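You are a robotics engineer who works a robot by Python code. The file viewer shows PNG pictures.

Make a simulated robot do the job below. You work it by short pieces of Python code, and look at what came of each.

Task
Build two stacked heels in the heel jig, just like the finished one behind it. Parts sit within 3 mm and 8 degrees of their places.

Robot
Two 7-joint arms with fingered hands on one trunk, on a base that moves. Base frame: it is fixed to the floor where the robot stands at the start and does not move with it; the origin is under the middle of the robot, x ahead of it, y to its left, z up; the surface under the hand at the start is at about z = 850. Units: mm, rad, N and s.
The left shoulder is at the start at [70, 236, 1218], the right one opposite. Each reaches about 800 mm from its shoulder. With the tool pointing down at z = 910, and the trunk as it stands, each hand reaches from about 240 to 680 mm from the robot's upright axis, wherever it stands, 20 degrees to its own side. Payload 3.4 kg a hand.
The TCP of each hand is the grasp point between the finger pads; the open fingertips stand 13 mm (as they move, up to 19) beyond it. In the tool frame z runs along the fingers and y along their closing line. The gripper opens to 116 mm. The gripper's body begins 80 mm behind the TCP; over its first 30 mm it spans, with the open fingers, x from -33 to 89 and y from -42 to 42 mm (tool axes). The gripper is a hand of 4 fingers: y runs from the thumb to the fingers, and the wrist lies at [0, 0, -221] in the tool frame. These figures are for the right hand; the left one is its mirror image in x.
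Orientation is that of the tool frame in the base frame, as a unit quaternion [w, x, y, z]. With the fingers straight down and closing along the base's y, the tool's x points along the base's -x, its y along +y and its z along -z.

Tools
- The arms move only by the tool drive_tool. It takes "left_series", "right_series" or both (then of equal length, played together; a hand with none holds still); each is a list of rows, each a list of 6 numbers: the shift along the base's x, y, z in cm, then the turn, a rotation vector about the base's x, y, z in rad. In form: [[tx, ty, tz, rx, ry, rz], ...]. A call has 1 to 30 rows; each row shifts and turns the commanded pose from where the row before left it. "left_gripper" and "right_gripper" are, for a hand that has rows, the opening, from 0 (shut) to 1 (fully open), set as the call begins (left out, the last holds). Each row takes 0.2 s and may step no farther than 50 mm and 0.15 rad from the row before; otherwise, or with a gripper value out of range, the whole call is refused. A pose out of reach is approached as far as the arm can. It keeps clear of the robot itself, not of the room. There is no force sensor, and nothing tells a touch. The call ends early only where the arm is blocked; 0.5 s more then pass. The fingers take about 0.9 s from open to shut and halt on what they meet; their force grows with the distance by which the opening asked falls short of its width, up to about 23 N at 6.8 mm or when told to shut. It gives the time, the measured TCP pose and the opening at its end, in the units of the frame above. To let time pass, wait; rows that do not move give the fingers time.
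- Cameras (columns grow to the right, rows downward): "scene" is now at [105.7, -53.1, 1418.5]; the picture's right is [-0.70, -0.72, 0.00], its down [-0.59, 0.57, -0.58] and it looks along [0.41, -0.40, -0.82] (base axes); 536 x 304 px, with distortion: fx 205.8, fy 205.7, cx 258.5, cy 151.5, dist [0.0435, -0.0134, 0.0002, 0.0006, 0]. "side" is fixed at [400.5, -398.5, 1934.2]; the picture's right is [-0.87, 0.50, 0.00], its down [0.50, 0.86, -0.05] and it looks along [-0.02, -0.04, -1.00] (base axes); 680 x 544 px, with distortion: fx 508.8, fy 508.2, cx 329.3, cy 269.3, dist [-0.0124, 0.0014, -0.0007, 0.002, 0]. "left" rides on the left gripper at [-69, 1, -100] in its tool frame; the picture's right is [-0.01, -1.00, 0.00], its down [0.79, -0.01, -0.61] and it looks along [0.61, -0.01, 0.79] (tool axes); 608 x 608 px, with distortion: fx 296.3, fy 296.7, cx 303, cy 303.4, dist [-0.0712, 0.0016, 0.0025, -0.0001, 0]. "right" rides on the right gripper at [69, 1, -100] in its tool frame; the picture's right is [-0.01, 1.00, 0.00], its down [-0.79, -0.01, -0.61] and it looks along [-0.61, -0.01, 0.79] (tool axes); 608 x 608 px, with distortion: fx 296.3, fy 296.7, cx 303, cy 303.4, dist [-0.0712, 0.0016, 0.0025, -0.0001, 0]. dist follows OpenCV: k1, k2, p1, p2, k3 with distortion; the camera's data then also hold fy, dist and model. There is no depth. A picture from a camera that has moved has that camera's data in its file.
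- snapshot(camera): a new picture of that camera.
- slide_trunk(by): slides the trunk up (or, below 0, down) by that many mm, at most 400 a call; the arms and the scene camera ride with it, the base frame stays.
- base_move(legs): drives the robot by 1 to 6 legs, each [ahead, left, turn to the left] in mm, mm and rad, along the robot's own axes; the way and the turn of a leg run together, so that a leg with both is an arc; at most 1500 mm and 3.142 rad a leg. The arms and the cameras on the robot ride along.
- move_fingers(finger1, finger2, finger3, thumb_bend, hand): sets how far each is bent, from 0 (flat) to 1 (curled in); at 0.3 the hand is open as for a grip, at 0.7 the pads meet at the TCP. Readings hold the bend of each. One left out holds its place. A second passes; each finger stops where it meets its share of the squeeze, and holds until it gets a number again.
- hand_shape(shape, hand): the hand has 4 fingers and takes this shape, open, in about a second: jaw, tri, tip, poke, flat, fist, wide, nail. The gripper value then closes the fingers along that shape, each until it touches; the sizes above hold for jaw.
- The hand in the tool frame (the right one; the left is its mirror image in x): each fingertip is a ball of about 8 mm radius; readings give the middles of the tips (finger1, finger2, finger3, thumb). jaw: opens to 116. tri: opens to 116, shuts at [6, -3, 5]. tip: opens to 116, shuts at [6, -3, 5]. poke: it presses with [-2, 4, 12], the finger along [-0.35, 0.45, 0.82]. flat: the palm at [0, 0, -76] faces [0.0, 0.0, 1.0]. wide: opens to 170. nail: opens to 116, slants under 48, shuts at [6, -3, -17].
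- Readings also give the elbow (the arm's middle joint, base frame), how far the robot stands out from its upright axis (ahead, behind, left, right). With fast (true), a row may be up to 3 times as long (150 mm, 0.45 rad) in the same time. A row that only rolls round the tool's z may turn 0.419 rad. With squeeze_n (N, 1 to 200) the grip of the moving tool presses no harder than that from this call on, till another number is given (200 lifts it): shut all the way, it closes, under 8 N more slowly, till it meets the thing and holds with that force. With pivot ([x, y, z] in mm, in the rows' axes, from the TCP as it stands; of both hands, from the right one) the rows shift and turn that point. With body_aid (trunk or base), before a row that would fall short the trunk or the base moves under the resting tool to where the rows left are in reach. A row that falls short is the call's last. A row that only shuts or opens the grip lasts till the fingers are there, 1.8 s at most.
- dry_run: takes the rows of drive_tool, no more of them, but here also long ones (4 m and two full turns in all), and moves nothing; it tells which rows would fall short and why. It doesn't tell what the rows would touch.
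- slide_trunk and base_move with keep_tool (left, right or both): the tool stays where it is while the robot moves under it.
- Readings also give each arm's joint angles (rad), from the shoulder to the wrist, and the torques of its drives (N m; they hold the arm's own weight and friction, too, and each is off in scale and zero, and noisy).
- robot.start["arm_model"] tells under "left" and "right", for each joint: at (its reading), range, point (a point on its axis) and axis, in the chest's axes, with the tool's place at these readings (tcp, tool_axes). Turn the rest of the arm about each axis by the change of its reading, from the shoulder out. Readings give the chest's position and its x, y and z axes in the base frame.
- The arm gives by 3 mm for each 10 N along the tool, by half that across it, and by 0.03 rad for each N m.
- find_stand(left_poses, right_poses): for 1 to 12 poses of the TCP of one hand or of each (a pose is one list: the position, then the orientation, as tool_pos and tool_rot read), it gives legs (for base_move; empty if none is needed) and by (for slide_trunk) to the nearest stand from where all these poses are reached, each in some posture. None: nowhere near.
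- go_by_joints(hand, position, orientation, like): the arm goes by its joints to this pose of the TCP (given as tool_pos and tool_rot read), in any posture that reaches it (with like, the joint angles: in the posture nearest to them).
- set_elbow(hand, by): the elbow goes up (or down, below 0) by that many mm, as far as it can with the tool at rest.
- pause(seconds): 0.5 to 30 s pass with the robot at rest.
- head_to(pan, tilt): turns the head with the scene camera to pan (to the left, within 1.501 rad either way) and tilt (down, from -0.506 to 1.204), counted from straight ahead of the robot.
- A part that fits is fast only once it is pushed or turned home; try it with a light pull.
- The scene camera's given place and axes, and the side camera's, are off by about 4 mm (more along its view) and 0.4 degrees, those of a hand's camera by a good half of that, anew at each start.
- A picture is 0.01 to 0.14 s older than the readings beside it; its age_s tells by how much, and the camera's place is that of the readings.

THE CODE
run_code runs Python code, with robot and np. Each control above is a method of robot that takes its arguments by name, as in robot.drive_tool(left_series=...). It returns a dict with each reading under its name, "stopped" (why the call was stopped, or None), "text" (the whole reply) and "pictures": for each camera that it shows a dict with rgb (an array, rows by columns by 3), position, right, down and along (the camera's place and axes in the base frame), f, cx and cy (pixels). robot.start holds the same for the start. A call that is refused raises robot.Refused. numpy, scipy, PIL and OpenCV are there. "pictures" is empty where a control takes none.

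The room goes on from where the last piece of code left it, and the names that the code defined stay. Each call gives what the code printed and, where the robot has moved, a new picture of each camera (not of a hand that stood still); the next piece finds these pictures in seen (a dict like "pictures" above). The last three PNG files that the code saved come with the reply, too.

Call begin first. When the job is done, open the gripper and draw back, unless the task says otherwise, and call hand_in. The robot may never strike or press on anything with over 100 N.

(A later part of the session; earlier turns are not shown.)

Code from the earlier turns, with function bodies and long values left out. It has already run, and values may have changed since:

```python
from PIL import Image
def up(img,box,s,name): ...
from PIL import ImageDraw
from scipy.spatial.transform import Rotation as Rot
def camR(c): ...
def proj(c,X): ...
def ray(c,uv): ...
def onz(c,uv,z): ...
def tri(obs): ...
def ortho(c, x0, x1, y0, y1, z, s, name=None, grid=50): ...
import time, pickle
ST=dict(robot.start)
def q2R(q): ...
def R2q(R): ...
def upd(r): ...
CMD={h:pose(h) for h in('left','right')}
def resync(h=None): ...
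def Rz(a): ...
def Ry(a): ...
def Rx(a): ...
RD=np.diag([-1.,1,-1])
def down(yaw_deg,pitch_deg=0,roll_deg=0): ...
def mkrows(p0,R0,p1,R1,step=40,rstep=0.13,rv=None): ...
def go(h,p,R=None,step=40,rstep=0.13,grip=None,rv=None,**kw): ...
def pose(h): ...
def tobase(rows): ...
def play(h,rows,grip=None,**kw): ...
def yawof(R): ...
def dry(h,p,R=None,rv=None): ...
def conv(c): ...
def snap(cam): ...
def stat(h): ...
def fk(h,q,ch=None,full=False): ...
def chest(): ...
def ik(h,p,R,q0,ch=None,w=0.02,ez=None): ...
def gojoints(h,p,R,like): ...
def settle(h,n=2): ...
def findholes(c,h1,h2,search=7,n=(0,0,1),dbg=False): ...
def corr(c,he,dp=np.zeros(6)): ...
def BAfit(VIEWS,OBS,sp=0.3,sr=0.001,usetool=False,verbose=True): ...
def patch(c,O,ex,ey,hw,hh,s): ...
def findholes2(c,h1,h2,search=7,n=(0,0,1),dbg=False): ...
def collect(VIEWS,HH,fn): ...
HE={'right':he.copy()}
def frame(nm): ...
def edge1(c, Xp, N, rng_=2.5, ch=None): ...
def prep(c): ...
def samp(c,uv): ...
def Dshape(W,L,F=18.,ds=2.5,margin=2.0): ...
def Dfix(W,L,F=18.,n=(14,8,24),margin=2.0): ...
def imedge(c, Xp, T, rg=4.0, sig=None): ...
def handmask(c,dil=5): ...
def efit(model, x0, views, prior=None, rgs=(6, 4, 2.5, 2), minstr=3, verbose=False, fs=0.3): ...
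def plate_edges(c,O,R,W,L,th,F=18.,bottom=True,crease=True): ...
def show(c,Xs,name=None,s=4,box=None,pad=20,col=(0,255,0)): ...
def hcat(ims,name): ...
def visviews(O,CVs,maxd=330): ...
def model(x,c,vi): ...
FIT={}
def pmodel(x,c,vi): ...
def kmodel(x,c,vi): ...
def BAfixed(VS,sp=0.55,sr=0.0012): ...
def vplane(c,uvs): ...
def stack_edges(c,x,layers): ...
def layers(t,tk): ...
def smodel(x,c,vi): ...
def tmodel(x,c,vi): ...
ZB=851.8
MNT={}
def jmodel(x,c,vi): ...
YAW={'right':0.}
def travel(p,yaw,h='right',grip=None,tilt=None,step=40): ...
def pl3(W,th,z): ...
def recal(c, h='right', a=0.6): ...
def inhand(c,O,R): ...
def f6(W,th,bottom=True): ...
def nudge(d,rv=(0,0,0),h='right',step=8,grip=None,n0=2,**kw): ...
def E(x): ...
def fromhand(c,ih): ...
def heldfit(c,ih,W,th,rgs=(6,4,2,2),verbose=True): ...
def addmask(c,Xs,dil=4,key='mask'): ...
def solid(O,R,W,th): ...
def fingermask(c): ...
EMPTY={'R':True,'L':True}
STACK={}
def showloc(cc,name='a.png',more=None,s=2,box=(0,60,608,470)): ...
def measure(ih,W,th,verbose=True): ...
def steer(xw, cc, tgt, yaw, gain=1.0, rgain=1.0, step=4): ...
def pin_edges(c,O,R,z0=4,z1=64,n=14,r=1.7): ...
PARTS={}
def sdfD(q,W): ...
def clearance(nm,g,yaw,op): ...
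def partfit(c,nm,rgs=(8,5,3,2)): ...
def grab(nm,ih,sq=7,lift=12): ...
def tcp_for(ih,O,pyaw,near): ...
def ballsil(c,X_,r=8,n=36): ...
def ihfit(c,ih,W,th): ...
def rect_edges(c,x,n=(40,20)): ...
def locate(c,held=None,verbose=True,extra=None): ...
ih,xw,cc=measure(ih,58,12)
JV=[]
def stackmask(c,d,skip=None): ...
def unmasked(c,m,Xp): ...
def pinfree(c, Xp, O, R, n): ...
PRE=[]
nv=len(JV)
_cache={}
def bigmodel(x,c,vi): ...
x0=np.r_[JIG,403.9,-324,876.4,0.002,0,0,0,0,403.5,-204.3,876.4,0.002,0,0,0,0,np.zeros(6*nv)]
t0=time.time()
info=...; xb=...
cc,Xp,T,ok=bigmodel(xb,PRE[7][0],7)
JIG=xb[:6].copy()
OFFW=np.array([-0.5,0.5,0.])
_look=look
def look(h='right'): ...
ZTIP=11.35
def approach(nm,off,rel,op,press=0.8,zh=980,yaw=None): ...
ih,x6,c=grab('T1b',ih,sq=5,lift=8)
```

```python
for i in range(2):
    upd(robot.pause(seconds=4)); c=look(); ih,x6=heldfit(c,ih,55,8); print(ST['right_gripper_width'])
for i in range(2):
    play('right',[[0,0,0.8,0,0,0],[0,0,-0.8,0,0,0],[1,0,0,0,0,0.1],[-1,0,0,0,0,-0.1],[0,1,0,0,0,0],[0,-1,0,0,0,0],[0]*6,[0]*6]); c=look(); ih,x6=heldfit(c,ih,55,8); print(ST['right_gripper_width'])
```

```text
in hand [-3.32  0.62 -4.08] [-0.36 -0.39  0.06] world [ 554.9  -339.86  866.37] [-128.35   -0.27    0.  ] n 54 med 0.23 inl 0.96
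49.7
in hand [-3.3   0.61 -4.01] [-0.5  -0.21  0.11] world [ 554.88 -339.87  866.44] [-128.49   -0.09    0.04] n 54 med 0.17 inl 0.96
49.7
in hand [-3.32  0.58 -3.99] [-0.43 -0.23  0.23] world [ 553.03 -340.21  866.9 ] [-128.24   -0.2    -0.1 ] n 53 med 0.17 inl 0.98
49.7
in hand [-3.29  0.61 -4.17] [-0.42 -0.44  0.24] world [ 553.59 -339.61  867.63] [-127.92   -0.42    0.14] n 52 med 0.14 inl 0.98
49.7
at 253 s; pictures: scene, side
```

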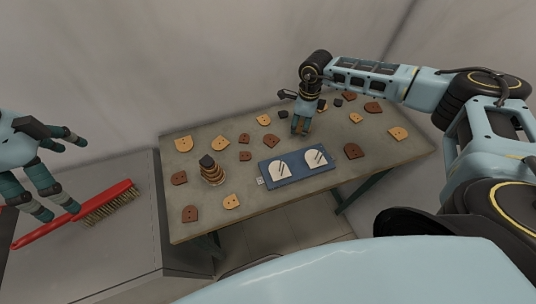

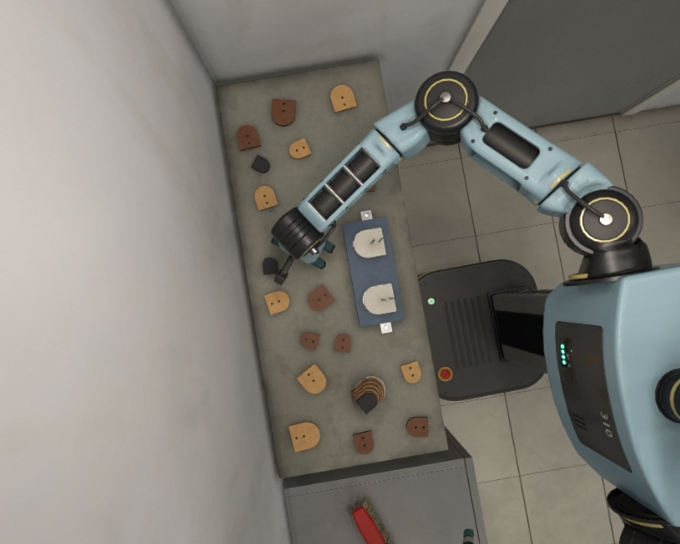

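```python
def heldfit(c,ih,W,th,rgs=(6,4,2,2),verbose=True):
    x0=fromhand(c,ih); HO=None
    if W not in(58,31):
        R=E(x0); o=findholes2(c,x0[:3]-8*R[:,0],x0[:3]+8*R[:,0],search=4,n=R[:,2])
        if o is not None: HO=np.array([o[0][1],o[1][1]])
    def pr(x):
        if HO is None: return np.zeros(1)
        R=E(x); return (proj(c,np.array([x[:3]-8*R[:,0],x[:3]+8*R[:,0]]))-HO).ravel()*2
    x6,info=efit(f6(W,th,bottom=(W==31)),x0,[c],rgs=rgs,prior=pr); ih=inhand(c,x6[:3],E(x6)); c['hf']=(info,HO,pr(x6)/2)
    if verbose: print('in hand',ih[0],ih[1],'world',x6[:3],np.degrees(x6[3:]),'n',info['n'],'med %.2f inl %.2f'%(info['med'],info['inl']),'holes',pr(x6)/2)
    return ih,x6
def stack_parts(c,xs,n):
    R=Rz(xs[3]); Xp,T,ok=plate_edges(c,xs[:3],R,58.2,63.2,12,F=18.1,bottom=False)
    if n>0:
        m=dict(c); m['mask']=np.zeros((608,608),bool)
        addmask(m,np.r_[solid(xs[:3]+[0,0,8],R,55,8),solid(xs[:3]+[0,0,8*n],R,58-3*n,8)],2); ok=ok&unmasked(c,m['mask'],Xp)
    z0=8*n+3
    Xq,Tq=pin_edges(c,xs[:3],R,z0=min(z0,65.5),z1=67,n=10); okq=pinfree(c,Xq,xs[:3],R,10)
    if abs((c['position']-xs[:3])@R[:,1])<4:   # pins in line: the nearer one hides the other
        okq[:]=False; i=0 if (c['position']-xs[:3])@R[:,0]<0 else 1; okq[20*i:20*i+20]=True
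    return np.r_[Xp,Xq],np.r_[T,Tq],np.r_[ok,okq]
def scene_parts(c,held=None):
    prep(c); d=dict(c); d['mask']=c['mask']|fingermask(c)
    if held is not None: addmask(d,solid(*held),5)
    e=dict(d); stackmask(c,e)
    xs=FIT['S']; S_=np.r_[solid(xs[:3],Rz(xs[3]),58,12),solid(xs[:3]+[0,0,73],Rz(xs[3]),31,9)]
    if proj(c,S_).min()>-2000: addmask(e,S_,3)
    parts=[rect_edges(c,JIG)]
    for nm,pp in PARTS.items():
        O=np.r_[pp['x'][:2],ZB+pp['th']]; dd=c['position']-O
        if np.linalg.norm(dd)<330 and dd[2]/np.linalg.norm(dd)>0.4 and not pp.get('bad'):
            Xp,T,ok=plate_edges(c,O,Rz(pp['x'][2]),pp['W'],pp['W']+5,pp['th'],bottom=False,crease=pp['W']!=31); parts.append((Xp[::2],T[::2],ok[::2]))
    Xp,T,ok=(np.concatenate([p_[i] for p_ in parts]) for i in range(3))
    return d,(Xp,T,ok&unmasked(c,e['mask'],Xp))
def locate(c,held=None,verbose=True,stacks=None):
    d,pt=scene_parts(c,held); parts=[pt]+[stack_parts(c,*STACK[k]) for k in (STACK if stacks is None else stacks)]
    Xp,T,ok=(np.concatenate([p_[i] for p_ in parts]) for i in range(3))
    keep=ok&(proj(c,Xp).min(1)>0)&(proj(c,Xp).max(1)<608); Xp,T,ok=Xp[keep],T[keep],ok[keep]
    def model(x,c_,vi): return corr(d,np.zeros(6),x),Xp,T,ok
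    x,info=efit(model,np.zeros(6),[d],prior=lambda x:np.r_[x[:3]/0.5,x[3:]/0.001]*0.3,rgs=(4,2.5,2),minstr=2)
    cc=corr(c,np.zeros(6),x); p,R=c['tool']; dR=Rot.from_rotvec(x[3:]).as_matrix()
    cc['tool']=(cc['position']+dR@(p-c['position']),dR@R); cc['dbg']=(d,model(x,None,0),info)
    if verbose: print('loc',x[:3],np.degrees(x[3:]),'n',info['n'],'med %.2f inl %.2f'%(info['med'],info['inl']))
    return cc
def showres(cc,name='a.png',s=2,box=(0,60,608,470),k=20):
    d,o,info=cc['dbg']; p,n,ok,w=info['M'][0]; uv=proj(cc,o[1]); r=((p-uv)*n).sum(1)
    x0,y0,x1,y1=box; I=Image.fromarray((255*(cc['rgb'][y0:y1,x0:x1]/255.)**0.7).astype(np.uint8)).resize(((x1-x0)*s,(y1-y0)*s),Image.BICUBIC); dr=ImageDraw.Draw(I)
    for a,nn,rr in zip(uv[ok],n[ok],r[ok]):
        a=(a-[x0,y0]+.5)*s-.5; b=a+nn*rr*k; dr.line([tuple(a),tuple(b)],fill=(255,0,0)); dr.ellipse([a[0]-1,a[1]-1,a[0]+1,a[1]+1],fill=(0,255,0))
    I.save(name)
del PARTS['T1b']
p=CMD['right'][0].copy(); travel([p[0],p[1],985],YAW['right'],step=15)
c=look(); ih,x6=heldfit(c,ih,55,8)
xs=STACK['R'][0]; p,y,tl=tcp_for(ih,[xs[0],xs[1],974],xs[3],0)
travel([p[0],p[1],985],y,step=30,tilt=tl); travel(p,y,step=10,tilt=tl); settle('right'); stat('right')
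ih,xw,cc=measure(ih,55,8); print(xs,cc['hf'][2]); showres(cc)
```

```text
in hand [-3.26  0.52 -4.35] [-0.42 -0.39  0.25] world [ 552.24 -338.56  980.38] [-127.98   -0.33    0.16] n 37 med 0.10 inl 0.86 holes [-0.08 -0.56 -0.03  0.03]
right pos [ 407.2 -322.6  976.6] yaw 0.5 err [-0.2  1.9 -1.7] roterr [ 0.21 -0.16  0.02] w 43.8 elbow [ 190. -537. 1208.] q [ 1.24  1.44 -1.31  2.3  -1.64  1.55  2.44]
ih [-2.73  0.05 -7.93] [ 0.14 -7.2   0.84] | world [ 403.47 -321.53  969.54] [ 0.52 -6.89  0.82] | loc n 157 inl 0.96 [0.52 0.58 0.56]
[ 404.12 -324.    876.06    0.  ] [ 0.03 -0.13  0.01 -0.04]
at 265 s; pictures: scene, right, side, a.png
```

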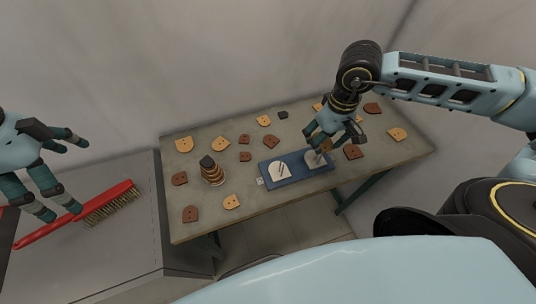

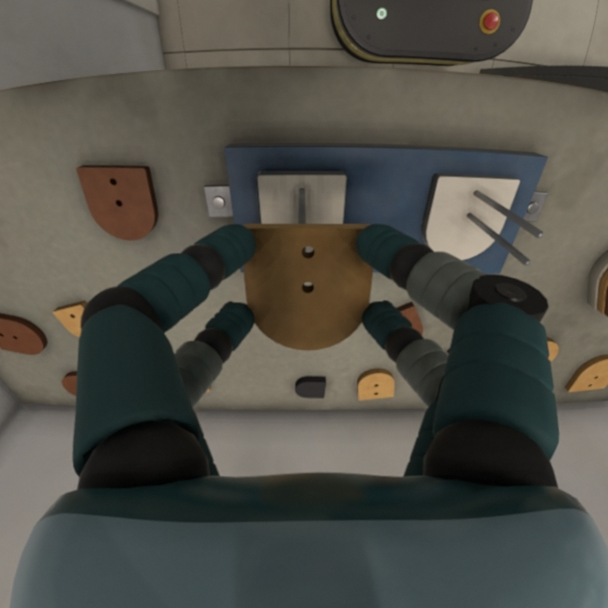

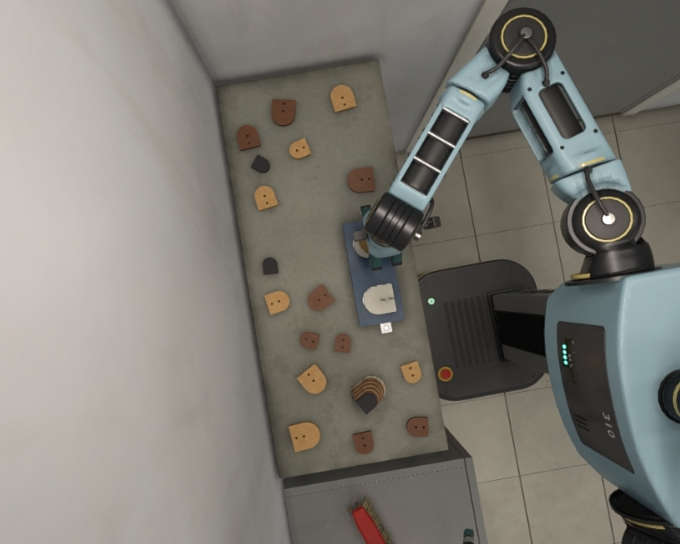

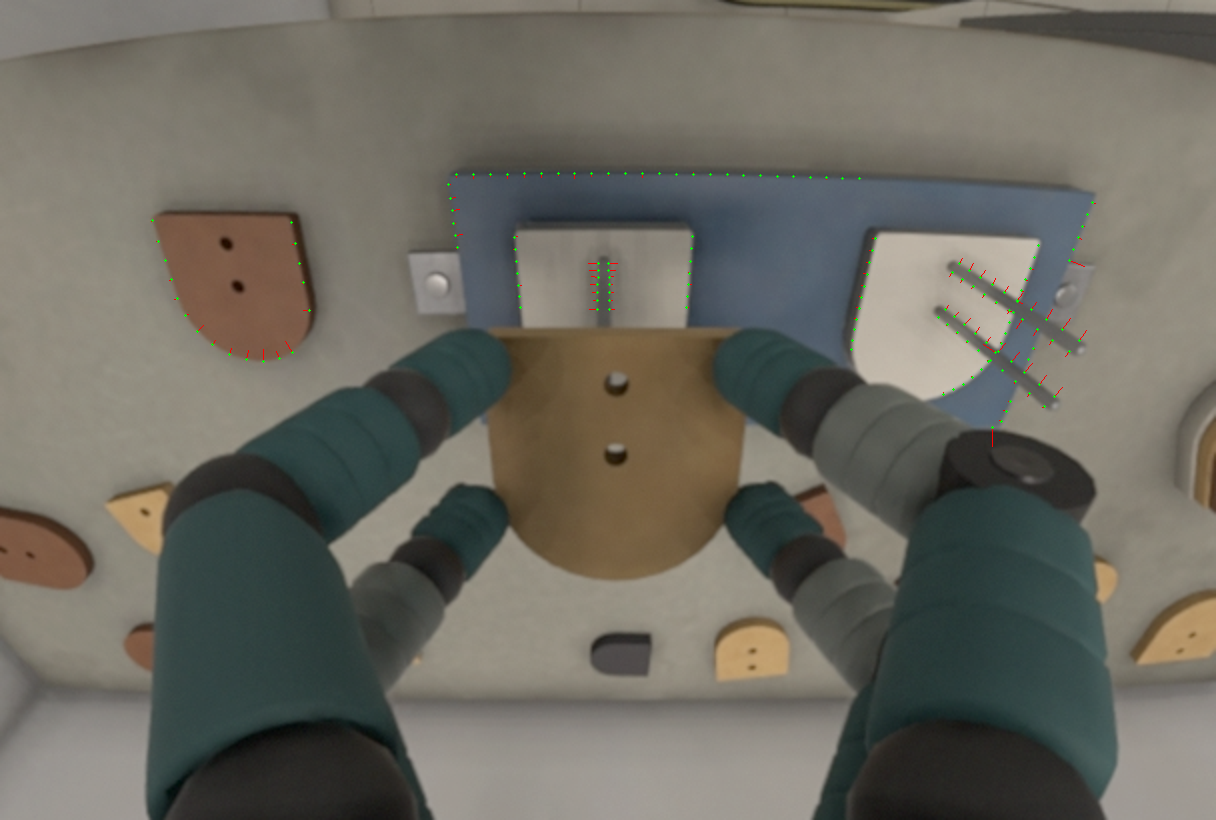

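```python
print(ST['right_fingertips'])
steer(xw,cc,[xs[0],xs[1],962],xs[3],step=3)
ih,xw,cc=measure(ih,55,8); print(ST['right_gripper_width'],cc['hf'][2])
if abs(ih[1][1])<15:
    steer(xw,cc,[xs[0],xs[1],957],xs[3],gain=0.8,rgain=0.8,step=3)
    ih,xw,cc=measure(ih,55,8); print(ST['right_gripper_width'],cc['hf'][2])
```

```text
[[18.8, 25.6, 2.8], [-18.5, 32.3, 4.0], [-18.8, -32.0, 5.1], [18.9, -28.2, 3.9]]
ih [-3.7   0.01 -7.63] [ 0.02 -8.08  0.95] | world [ 403.64 -323.21  962.9 ] [ 0.15 -0.68 -0.16] | loc n 114 inl 0.95 [-0.55  0.22  0.11]
43.7 [ 0.01 -0.33 -0.08 -0.05]
ih [-3.41  0.13 -8.32] [-0.3  -8.77  1.  ] | world [ 403.52 -324.08  955.78] [-0.18 -0.97  0.02] | loc n 107 inl 0.97 [-0.2   0.56  0.68]
43.7 [ 0.01  0.01  0.02 -1.36]
at 271 s; pictures: scene, right, side
```

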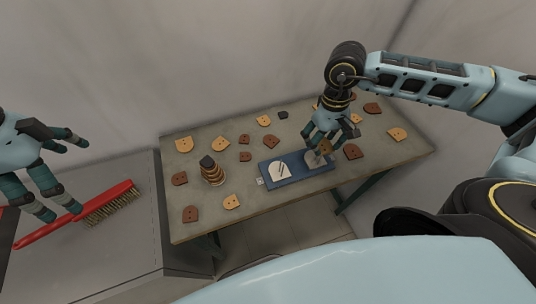

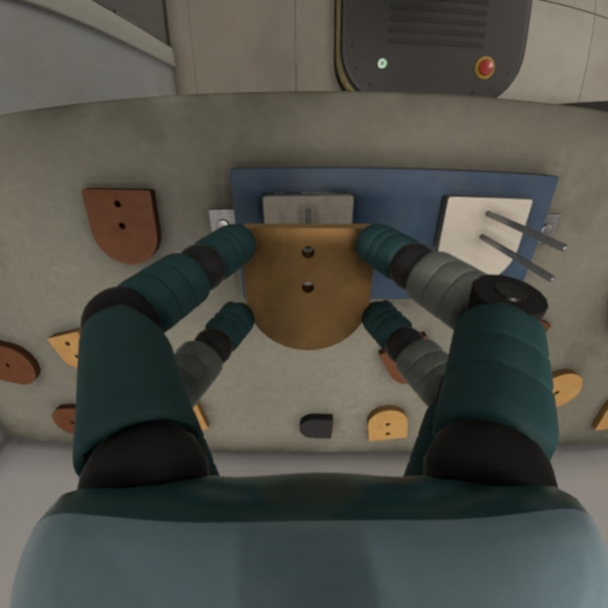

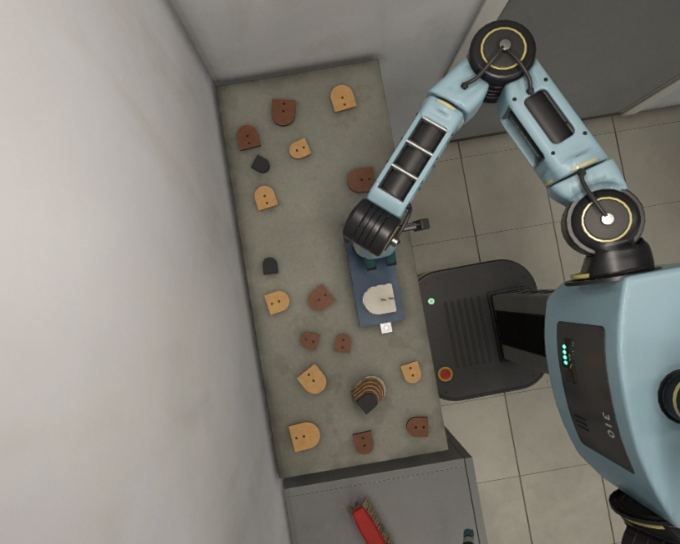

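```python
def crop(c,box=(230,200,390,360),s=3,g=0.7):
    x0,y0,x1,y1=box; return Image.fromarray((255*(c['rgb'][y0:y1,x0:x1]/255.)**g).astype(np.uint8)).resize(((x1-x0)*s,(y1-y0)*s),Image.BICUBIC)
ims=[crop(cc,(265,215,350,310),4)]
for d in([0.4,0,-2.5],[0,0,-2.5],[0,0,-3]):
    z0=xw[2]; nudge(d); ih0=ih; ih,xw,cc=measure(ih,55,8); ims.append(crop(cc,(265,215,350,310),4))
    if z0-xw[2]<0.4*abs(d[2]): print('stall'); break
hcat(ims,'a.png')
```

```text
ih [-3.45  0.13 -8.31] [-0.31 -8.81  1.06] | world [ 404.6  -324.26  953.31] [-0.18 -0.94  0.1 ] | loc n 108 inl 0.94 [ 0.05  0.29 -0.78]
ih [-3.42  0.13 -8.26] [-0.5  -8.66  1.15] | world [ 404.85 -323.94  950.95] [-0.37 -0.88  0.11] | loc n 109 inl 0.92 [ 0.26 -0.41  0.01]
ih [-3.37  0.14 -8.33] [-0.46 -8.6   1.11] | world [ 404.72 -324.46  947.79] [-0.33 -0.79  0.08] | loc n 111 inl 0.93 [-0.11  0.55  0.81]
at 278 s; pictures: scene, right, side, a.png
```

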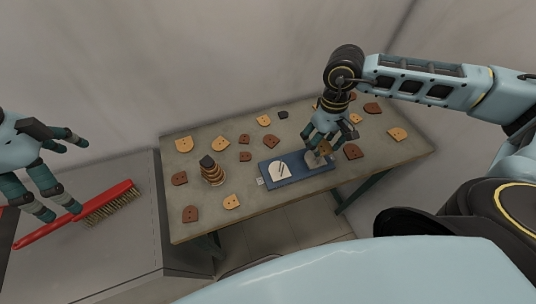

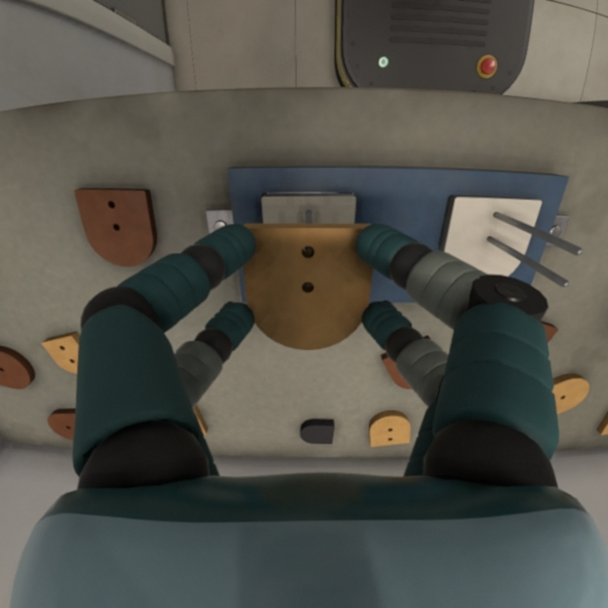

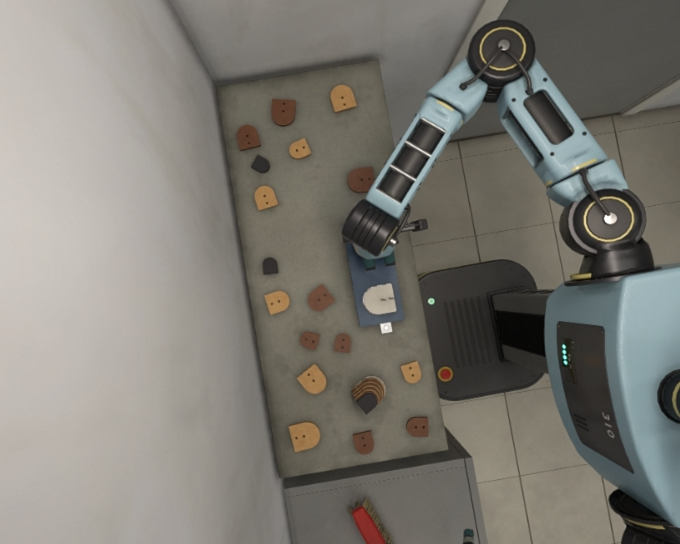

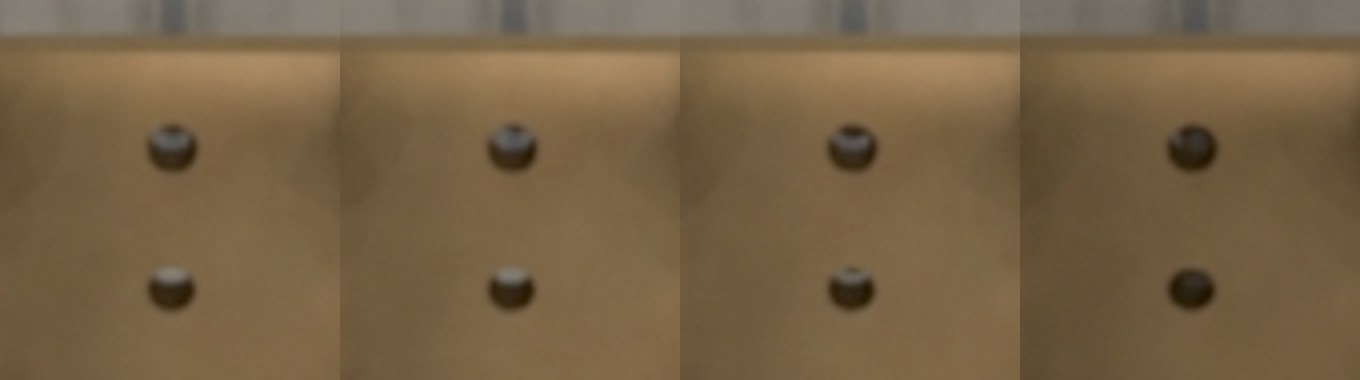

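```python
for zt in(935,918,900,888,884.6):
    e=xs[:2]-xw[:2]; nudge([0.6*e[0],0.6*e[1],zt-xw[2]],step=4)
    ih,xw,cc=measure(ih,55,8)
    if abs(xw[2]-zt)>2.5: print('odd'); break
```

```text
ih [-3.16  0.09 -8.18] [-0.55 -7.88  1.2 ] | world [ 405.1  -323.94  935.33] [-0.43 -0.1   0.14] | loc n 109 inl 0.92 [-0.32 -0.17 -0.03]
ih [-3.77  0.08 -7.73] [-0.3  -7.97  0.89] | world [ 404.06 -324.14  918.29] [-0.2  -0.14 -0.08] | loc n 105 inl 0.90 [-0.47  0.26  0.09]
ih [-3.84 -0.01 -7.75] [-0.18 -7.83  1.15] | world [ 403.74 -324.34  899.3 ] [-0.07  0.06  0.23] | loc n 116 inl 0.91 [-0.1   0.28  0.24]
ih [-4.04  0.06 -7.55] [-0.36 -7.96  0.89] | world [ 403.82 -324.22  889.34] [-0.25 -0.1  -0.07] | loc n 105 inl 0.90 [-0.2   0.59  0.09]
ih [-4.04  0.08 -7.59] [-0.41 -8.01  0.89] | world [ 403.41 -324.55  884.56] [-0.31 -0.13 -0.08] | loc n 102 inl 0.92 [ 0.04  0.62 -0.25]
at 292 s; pictures: scene, right, side
```

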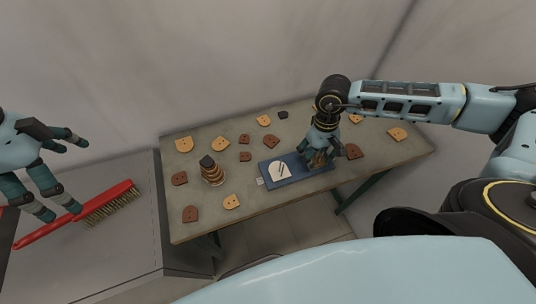

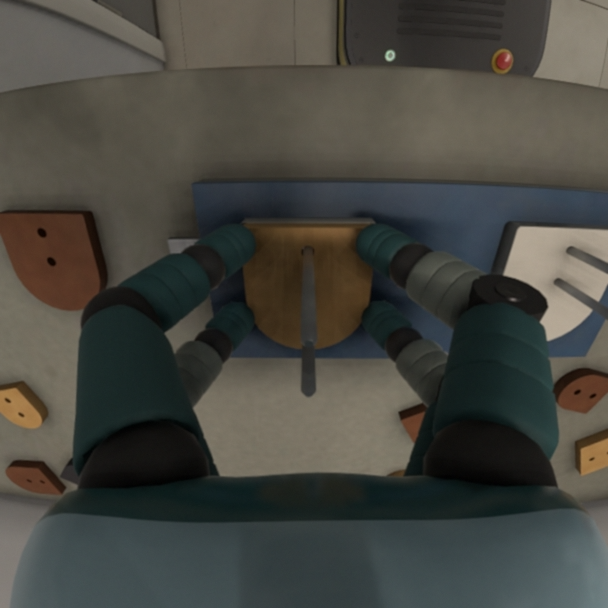

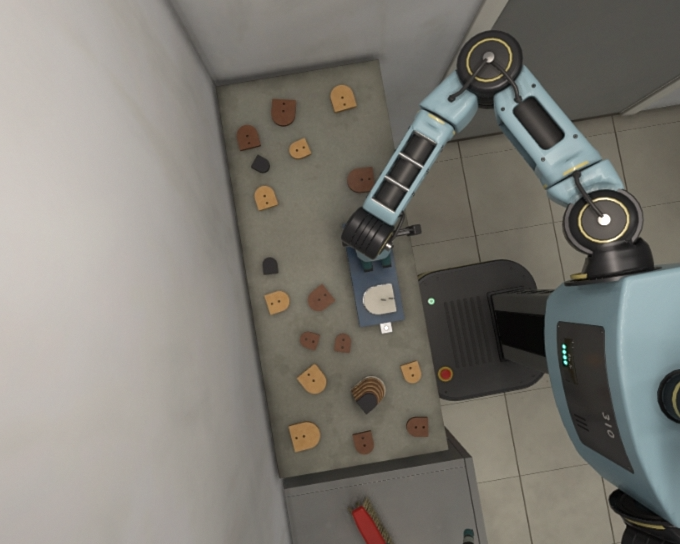

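```python
def survey_stack(k,views,show_=False):
    xs,n=STACK[k]; oth='L' if k=='R' else 'R'; pre=[]
    for c in views:
        d,pt=scene_parts(c); po=stack_parts(c,*STACK[oth]); Xp,T,ok=(np.concatenate([p_[i] for p_ in(pt,po)]) for i in range(3))
        keep=ok&(proj(c,Xp).min(1)>0)&(proj(c,Xp).max(1)<608)
        Xs,Ts,oks=stack_parts(c,xs,n); oks=oks&(proj(c,Xs).min(1)>0)
        Xl,Tl,okl=plate_edges(c,xs[:3]+[0,0,8*n],Rz(xs[3]),58-3*n,63-3*n,8,bottom=False)
        R=Rz(xs[3]); pre.append((d,Xp[keep],T[keep],(Xs[oks]-xs[:3])@R,Ts[oks]@R,(Xl[okl]-xs[:3]-[0,0,8*n])@R,Tl[okl]@R))
    def model(x,c,vi):
        d,Xp,T,A,TA,B,TB=pre[vi]; R=Rz(x[2]); R2=Rz(x[6])
        X_=np.r_[Xp,np.r_[x[:2],xs[2]]+A@R.T,x[3:6]+B@R2.T]
        return corr(d,np.zeros(6),x[7+6*vi:13+6*vi]),X_,np.r_[T,TA@R.T,TB@R2.T],np.ones(len(X_),bool)
    x0=np.r_[xs[0],xs[1],xs[3],xs[0],xs[1],xs[2]+8*n,xs[3],np.zeros(6*len(views))]
    x,info=efit(model,x0,[p_[0] for p_ in pre],prior=lambda x:np.r_[(x[7:].reshape(-1,6)/[.45,.45,.45,.001,.001,.001]).ravel()*0.3],rgs=(4,2.5,2),minstr=2)
    print('stack',k,n,'base',x[:2],'%.2f'%np.degrees(x[2]),'moved',x[:2]-xs[:2],'| top layer',x[3:5]-x[:2],'dz %.2f'%(x[5]-xs[2]-8*n),'yaw %.2f'%np.degrees(x[6]-x[2]),'inl %.2f'%info['inl'])
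    STACK[k]=(np.r_[x[:2],xs[2],x[2]],n)
    if show_: hcat([show(model(x,None,i)[0],model(x,None,i)[1][len(pre[i][1]):],s=4,pad=15) for i in range(len(views))],'b.png')
    return x
def release(k,W,show_=False,op=None):
    play('right',[[0]*6],grip=(op or W+10)/116); settle('right',2)
    xs,n=STACK[k]; STACK[k]=(xs,n+1)
    p=CMD['right'][0].copy(); nudge([0,0,15],step=6,n0=0); nudge([0,0,975-p[2]-15],step=18,n0=0)
    y=YAW['right']; y0=0 if abs(y)<60 else 180; sg=1 if k=='R' else -1
    travel([xs[0]+(25 if y0==0 else -10),xs[1],980],y0+(5 if y0==0 else 0)); settle('right'); a=look()
    travel([xs[0]+5,xs[1]+sg*5,980],90 if y0==0 else 100); settle('right'); b=look()
    return survey_stack(k,[a,b],show_)
nudge([0.3,0.3,-0.6]); x=release('R',55,True)
```

```text
stack R 1 base [ 402.96 -324.35] -0.94 moved [-1.16 -0.35] | top layer [0.16 0.  ] dz 0.68 yaw 0.50 inl 0.93
at 304 s; pictures: scene, right, side, b.png
```

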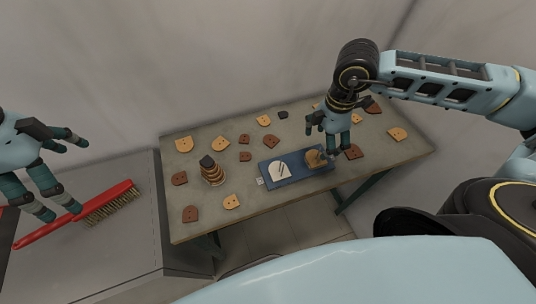

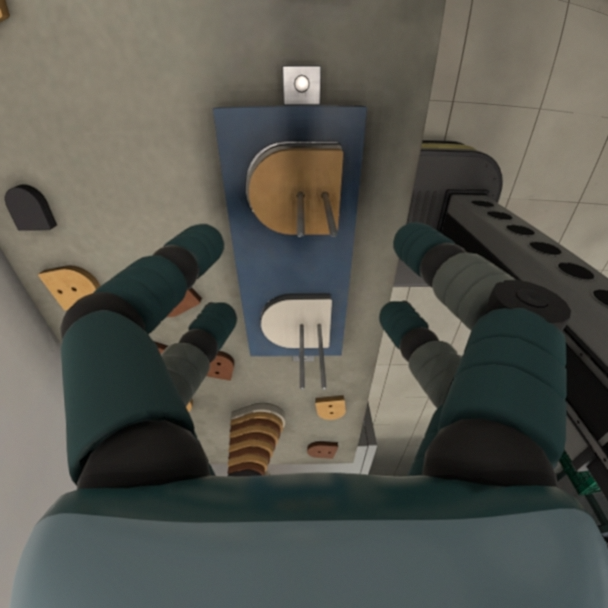

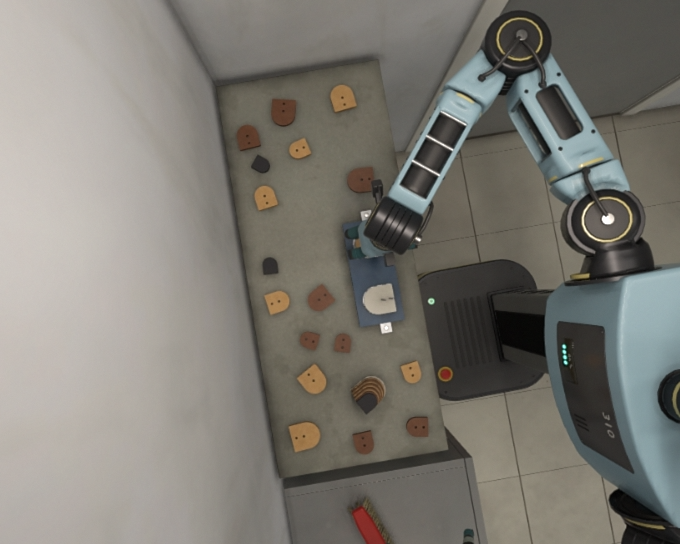

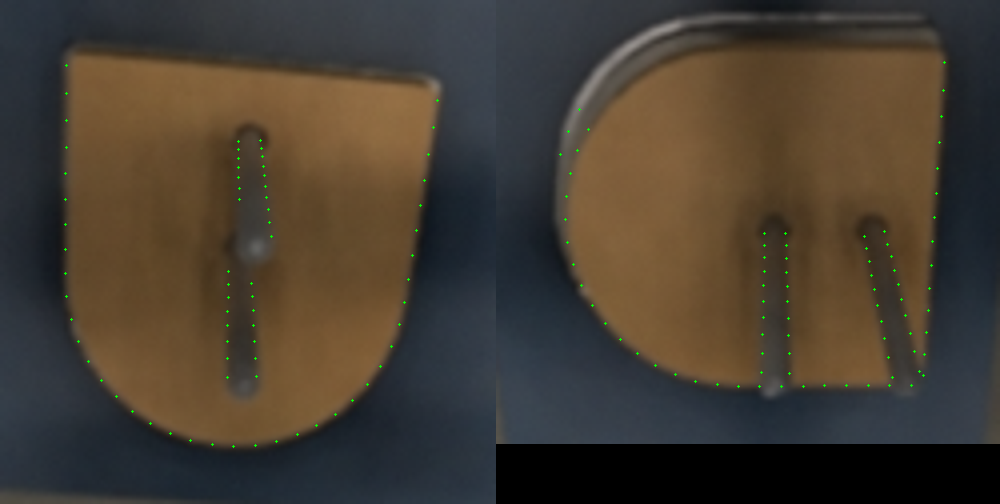

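```python
def tiltcheck(k,views):
    xs,n=STACK[k]; oth='L' if k=='R' else 'R'; pre=[]
    for c in views:
        d,pt=scene_parts(c); po=stack_parts(c,*STACK[oth]); Xp,T,ok=(np.concatenate([p_[i] for p_ in(pt,po)]) for i in range(3))
        keep=ok&(proj(c,Xp).min(1)>0)&(proj(c,Xp).max(1)<608)
        Xs,Ts,oks=stack_parts(c,xs,n); oks=oks&(proj(c,Xs).min(1)>0)
        Xl,Tl,okl=plate_edges(c,xs[:3]+[0,0,8*n],Rz(xs[3]),58-3*n,63-3*n,8,bottom=False)
        R=Rz(xs[3]); pre.append((d,Xp[keep],T[keep],(Xs[oks]-xs[:3])@R,Ts[oks]@R,(Xl[okl]-xs[:3]-[0,0,8*n])@R,Tl[okl]@R))
    def model(x,c,vi):
        d,Xp,T,A,TA,B,TB=pre[vi]; R=E(x); R2=R@Rz(x[9])
        X_=np.r_[Xp,x[:3]+A@R.T,x[:3]+R@(x[6:9]+[0,0,8*n])+B@R2.T]
        return corr(d,np.zeros(6),x[10+6*vi:16+6*vi]),X_,np.r_[T,TA@R.T,TB@R2.T],np.ones(len(X_),bool)
    x0=np.r_[xs,0,0,0,0,0,0,np.zeros(6*len(views))]
    x,info=efit(model,x0,[p_[0] for p_ in pre],prior=lambda x:np.r_[(x[10:].reshape(-1,6)/[.45,.45,.45,.001,.001,.001]).ravel()*0.3,(x[2]-876.06)/1.0],rgs=(4,2.5,2),minstr=2)
    print(k,n,x[:3],np.degrees(x[3:6]),'layer',x[6:9],np.degrees(x[9]).round(2),'tips',(x[:3]+E(x)@[0,0,70]),'inl %.2f'%info['inl']); return x
TV=[look()]
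for p,R in [((405,-380,965),down(90,-15)),((410,-265,980),down(90))]:
    go('right',p,R); settle('right'); TV.append(look())
travel([420,-265,980],0); settle('right'); TV.append(look())
x=tiltcheck('R',TV)
crop(TV[1],(230,180,390,380),5).save('a.png')
```

```text
R 1 [ 403.14 -324.37  875.73] [-0.22  0.12  0.23] layer [0.13 0.09 0.3 ] -0.14 tips [ 403.29 -324.65  945.73] inl 0.89
at 311 s; pictures: scene, right, side, a.png
```

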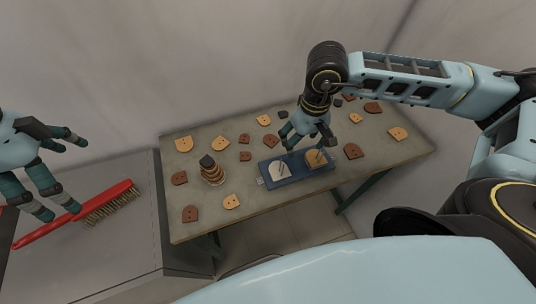

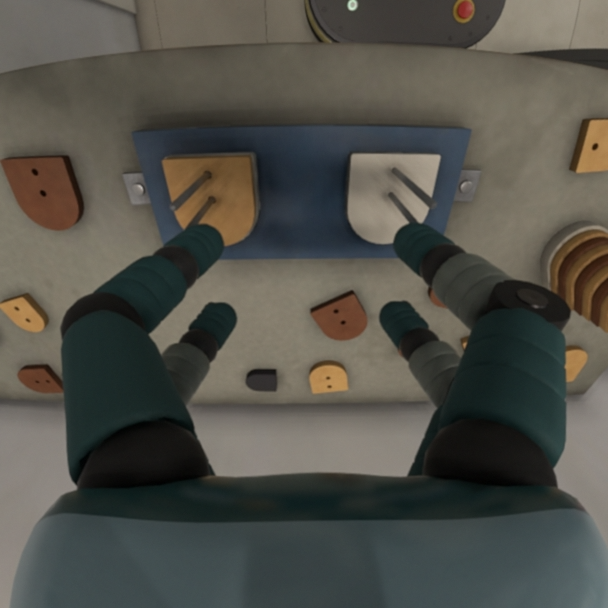

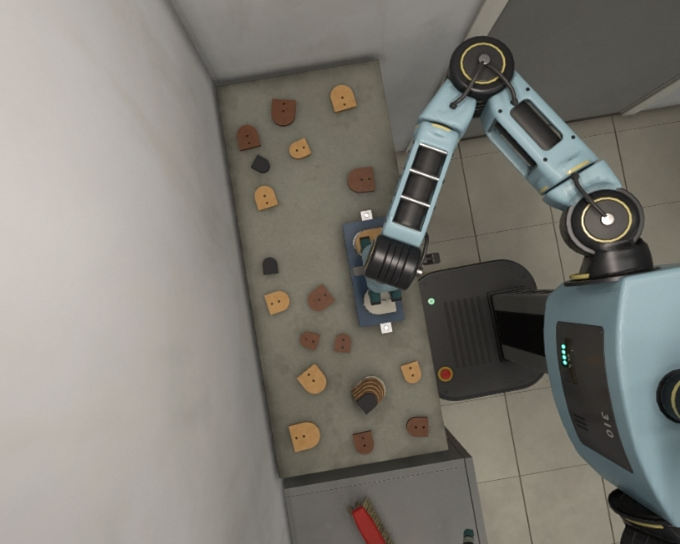

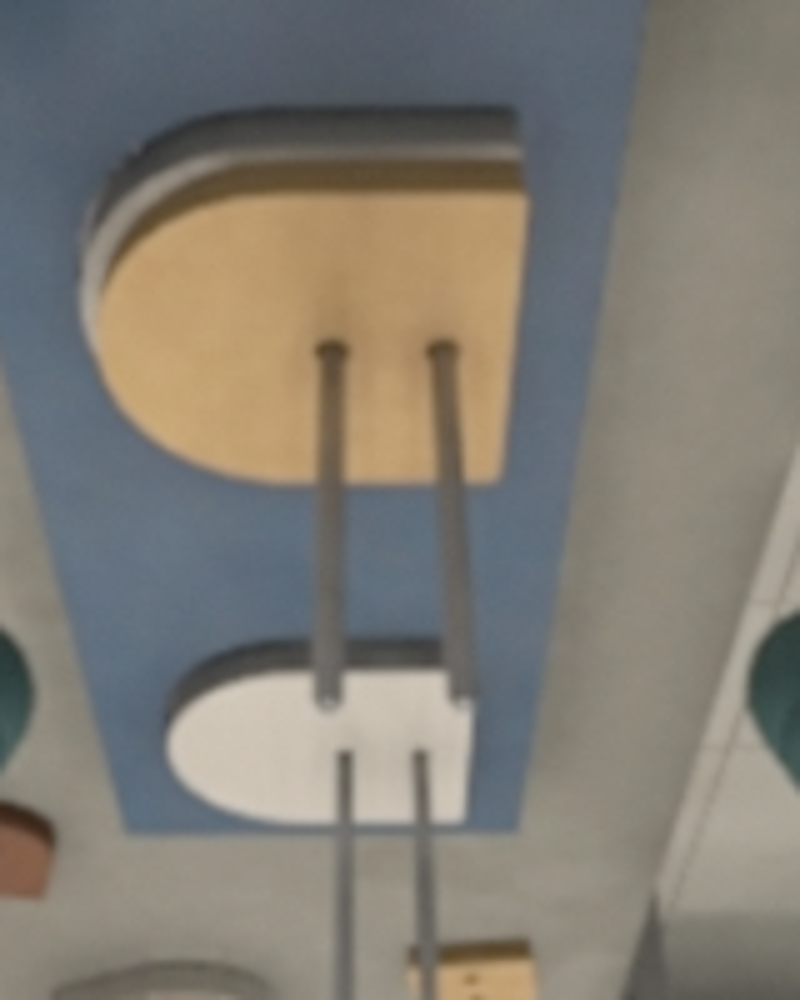

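```python
STACK['R']=(np.array([403.15,-324.45,876.06,np.radians(-0.3)]),1)
travel([410,-190,1030],90)
go('left',[410,-40,1040],down(90,45)); go('left',[410,-100,1040],down(90,45)); settle('left'); stat('left'); stat('right')
ims=[]
def sideview(s=5):
    c=look('left'); p,R=pose('right')
    im=patch(c,p+[0,19,5],[1,0,0],[0,0,-1],62,30,s)[0]
    I=Image.fromarray((255*(im.clip(0,255)/255)**0.6).astype(np.uint8)); d=ImageDraw.Draw(I)
    for t in np.array(ST['right_fingertips']):
        if t[0]<0:
            a,b=(62-t[1])*s,(30+5+t[2])*s; d.ellipse([a-8*s,b-8*s,a+8*s,b+8*s],outline=(255,255,0))
    return I
play('right',[[0]*6],grip=56/116,squeeze_n=20); settle('right',3); ims.append(sideview()); print(ST['right_gripper_width'],ST['right_fingertips'])
upd(robot.hand_shape(shape='nail',hand='right'))
for w in(72,66,62,58,54,50,46,40,34,28):
    play('right',[[0]*6],grip=w/116); settle('right',3); t=np.array(ST['right_fingertips'])
    print(w,ST['right_gripper_width'],ST['right_bend'],abs(t[:,1]).mean().round(1),t[:,2].mean().round(1))
    if w in(62,58,54,46,34): ims.append(sideview())
W_,H_=ims[0].size; O=Image.new('RGB',(2*W_,3*H_))
for i,I in enumerate(ims): O.paste(I,((i%2)*W_,(i//2)*H_))
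O.save('a.png')
```

```text
left pos [ 410.3 -100.3 1040. ] yaw 90.2 err [ 0.3 -0.3 -0. ] roterr [ 0.2   0.21 -0.04] w 115.9 elbow [ 346.  356. 1212.] q [ 1.55  0.68 -1.63  2.15 -1.51  0.75  1.41]
right pos [ 410.  -187.8 1028.3] yaw 90.0 err [-0.   2.2 -1.7] roterr [-0.22  0.29  0.04] w 64.9 elbow [ 310. -469. 1187.] q [ 1.34  0.92 -1.23  2.27 -1.58  1.78  1.33]
55.1 [[18.4, 35.2, 4.8], [-19.2, 36.0, 5.4], [-18.9, -34.5, 4.9], [18.6, -35.7, 5.5]]
72 72.8 [0.45, 0.45, 0.45, 0.45] 44.0 4.8
66 66.4 [0.48, 0.48, 0.48, 0.48] 41.1 -1.3
62 61.7 [0.49, 0.49, 0.49, 0.48] 39.3 -4.8
58 58.0 [0.51, 0.51, 0.51, 0.48] 36.2 -7.1
54 53.9 [0.54, 0.54, 0.54, 0.48] 33.1 -9.6
50 50.5 [0.57, 0.56, 0.57, 0.48] 29.7 -12.0
46 46.3 [0.59, 0.59, 0.59, 0.48] 28.2 -13.6
40 38.7 [0.61, 0.6, 0.61, 0.48] 26.1 -16.0
34 33.3 [0.62, 0.62, 0.62, 0.48] 24.6 -17.5
28 28.6 [0.65, 0.65, 0.65, 0.48] 21.8 -17.5
at 338 s; pictures: scene, right, left, side, a.png
```

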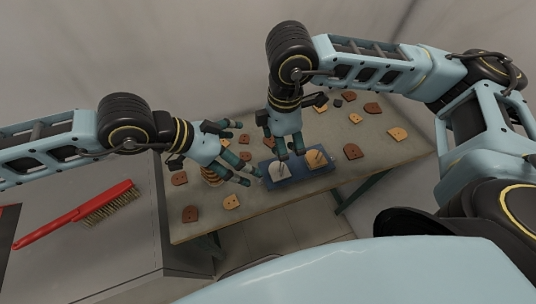

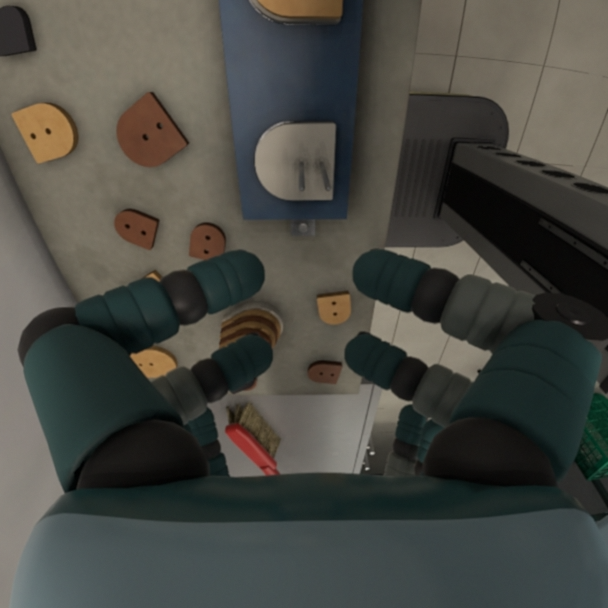

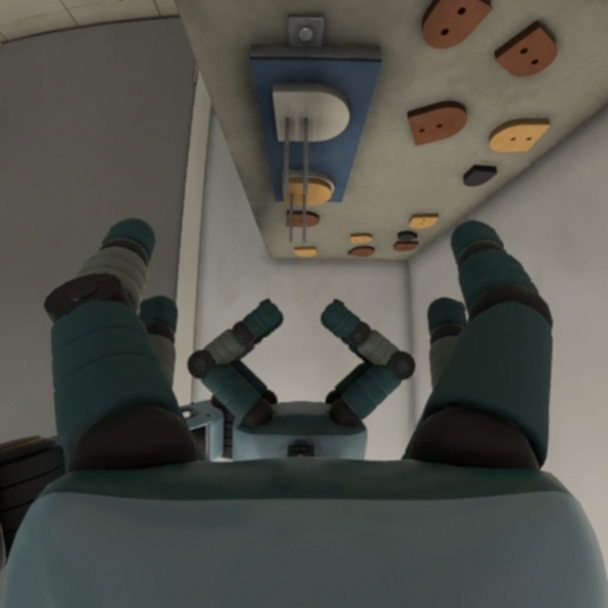

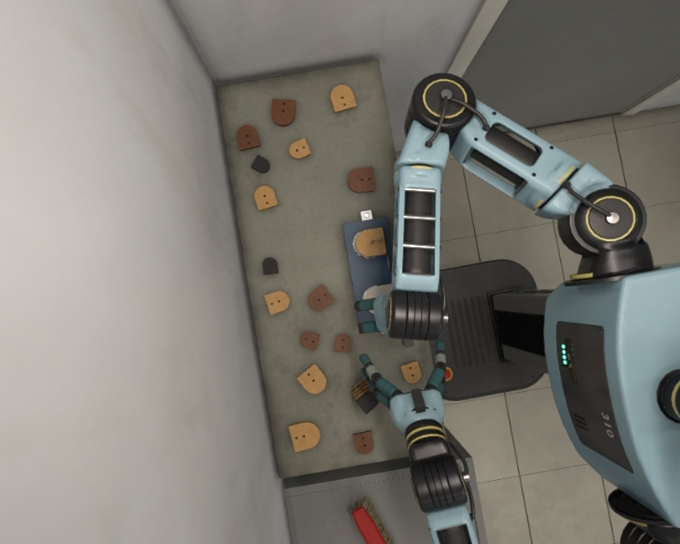

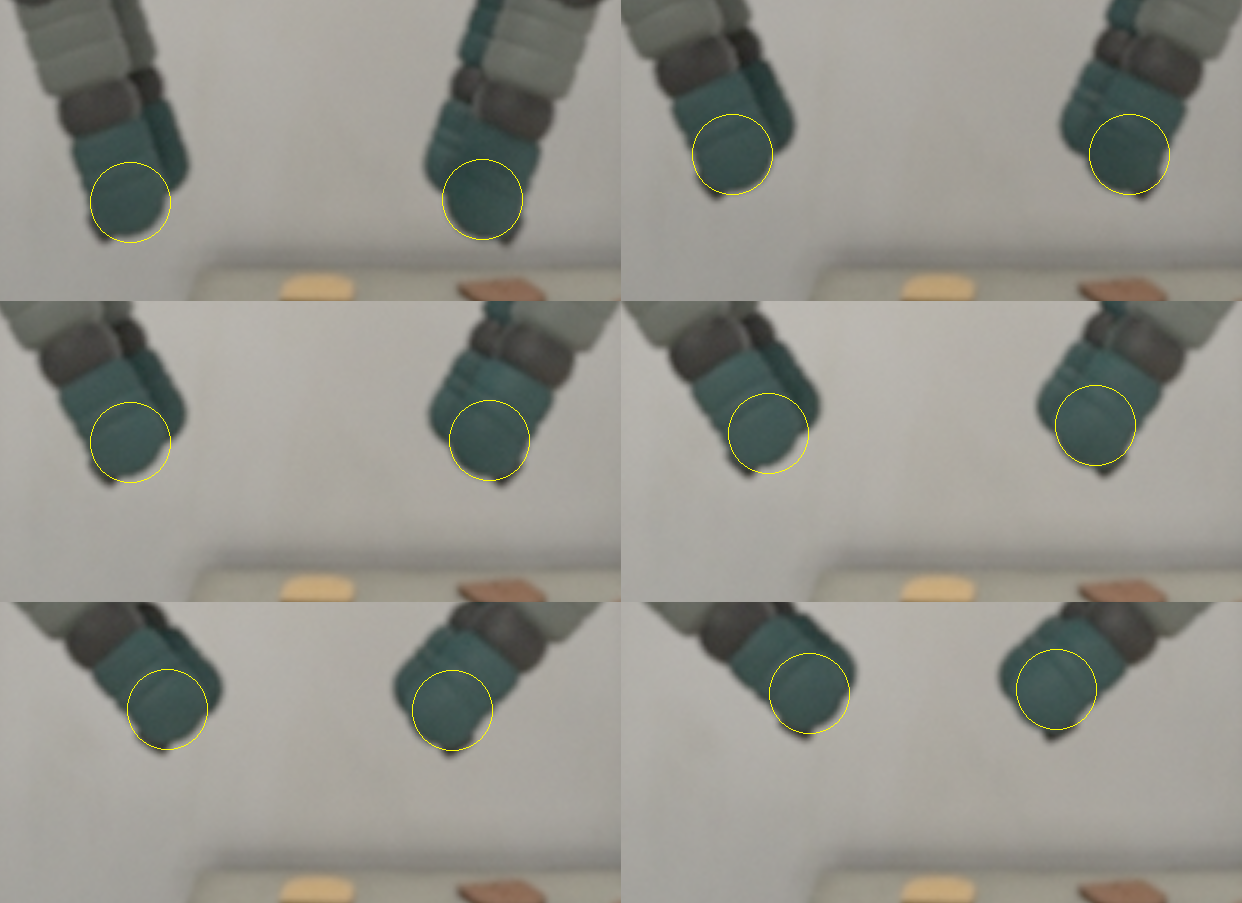

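```python
upd(robot.hand_shape(shape='jaw',hand='right'))
go('left',[410,20,1060],down(90,30)); go('left',[430,220,1100],down(90))
ih,c=approach('B2b',(3.5,0),0,60,press=2.5)
print(ST['right_fingertips'],ST['right_joint torques'])
def tipsum():
    t=np.array(ST['right_fingertips']); return 'w %.1f front %.1f rear %.1f z %s'%(ST['right_gripper_width'],t[0,1]-t[3,1]-16,t[1,1]-t[2,1]-16,t[:,2])
play('right',[[0]*6],grip=0.0,squeeze_n=5); settle('right',3); c=look(); ih,x6=heldfit(c,ih,52,8); print(tipsum())
for dz in(2,2,3):
    nudge([0,0,dz]); c=look(); ih,x6=heldfit(c,ih,52,8); print(tipsum())
```

```text
B2b yaw -4 clear {'B2b': 4.0}
 hover [-0.49 -0.98] 0.1 n 40 inl 1.00
 ih [ -1.73  -0.47 -19.28] [-0.08 -0.06 -0.14] tcp z 877.8 n 68 inl 0.99
 ih [-3.03  0.01 -5.36] [-0.04  0.27 -0.09] tcp z 864.4 n 68 inl 0.97
 ih [-2.99 -0.21 -3.99] [-0.03  0.12 -0.12] tcp z 863.8 n 68 inl 0.99
[[19.3, 36.8, 4.2], [-19.3, 37.6, 5.1], [-18.5, -38.1, 5.0], [19.5, -38.3, 3.8]] [3.79, 5.51, 4.35, 0.52, 0.11, 0.02, 0.03]
in hand [-3.52  0.54 -3.65] [-1.23  0.53 -0.26] world [ 399.54 -461.27  860.34] [-4.92  0.39 -0.15] n 40 med 0.09 inl 1.00 holes [-0.02 -0.14 -0.1  -0.24]
w 46.3 front 47.7 rear 43.9 z [5.3 4.7 3.8 3.9]
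in hand [-3.62  0.52 -3.61] [-1.21  0.54 -0.32] world [ 399.41 -461.31  860.48] [-4.89  0.5  -0.22] n 40 med 0.08 inl 1.00 holes [-0.01 -0.18 -0.06 -0.27]
w 46.3 front 47.7 rear 43.9 z [5.3 4.7 3.8 3.9]
in hand [-3.67  0.48 -3.73] [-1.19  0.31 -0.31] world [ 399.08 -460.54  860.82] [-4.76  0.43 -0.13] n 38 med 0.09 inl 1.00 holes [-0.01 -0.2  -0.01 -0.38]
w 46.3 front 47.7 rear 44.1 z [5.3 4.2 5.3 3.9]
in hand [-3.59  0.47 -3.87] [-0.89  0.3  -0.37] world [ 399.37 -461.42  864.12] [-4.53  0.35 -0.19] n 38 med 0.07 inl 1.00 holes [-0.13 -0.11  0.09 -0.41]
w 46.6 front 47.7 rear 44.1 z [5.3 4.2 5.3 3.9]
at 355 s; pictures: scene, right, left, side
```

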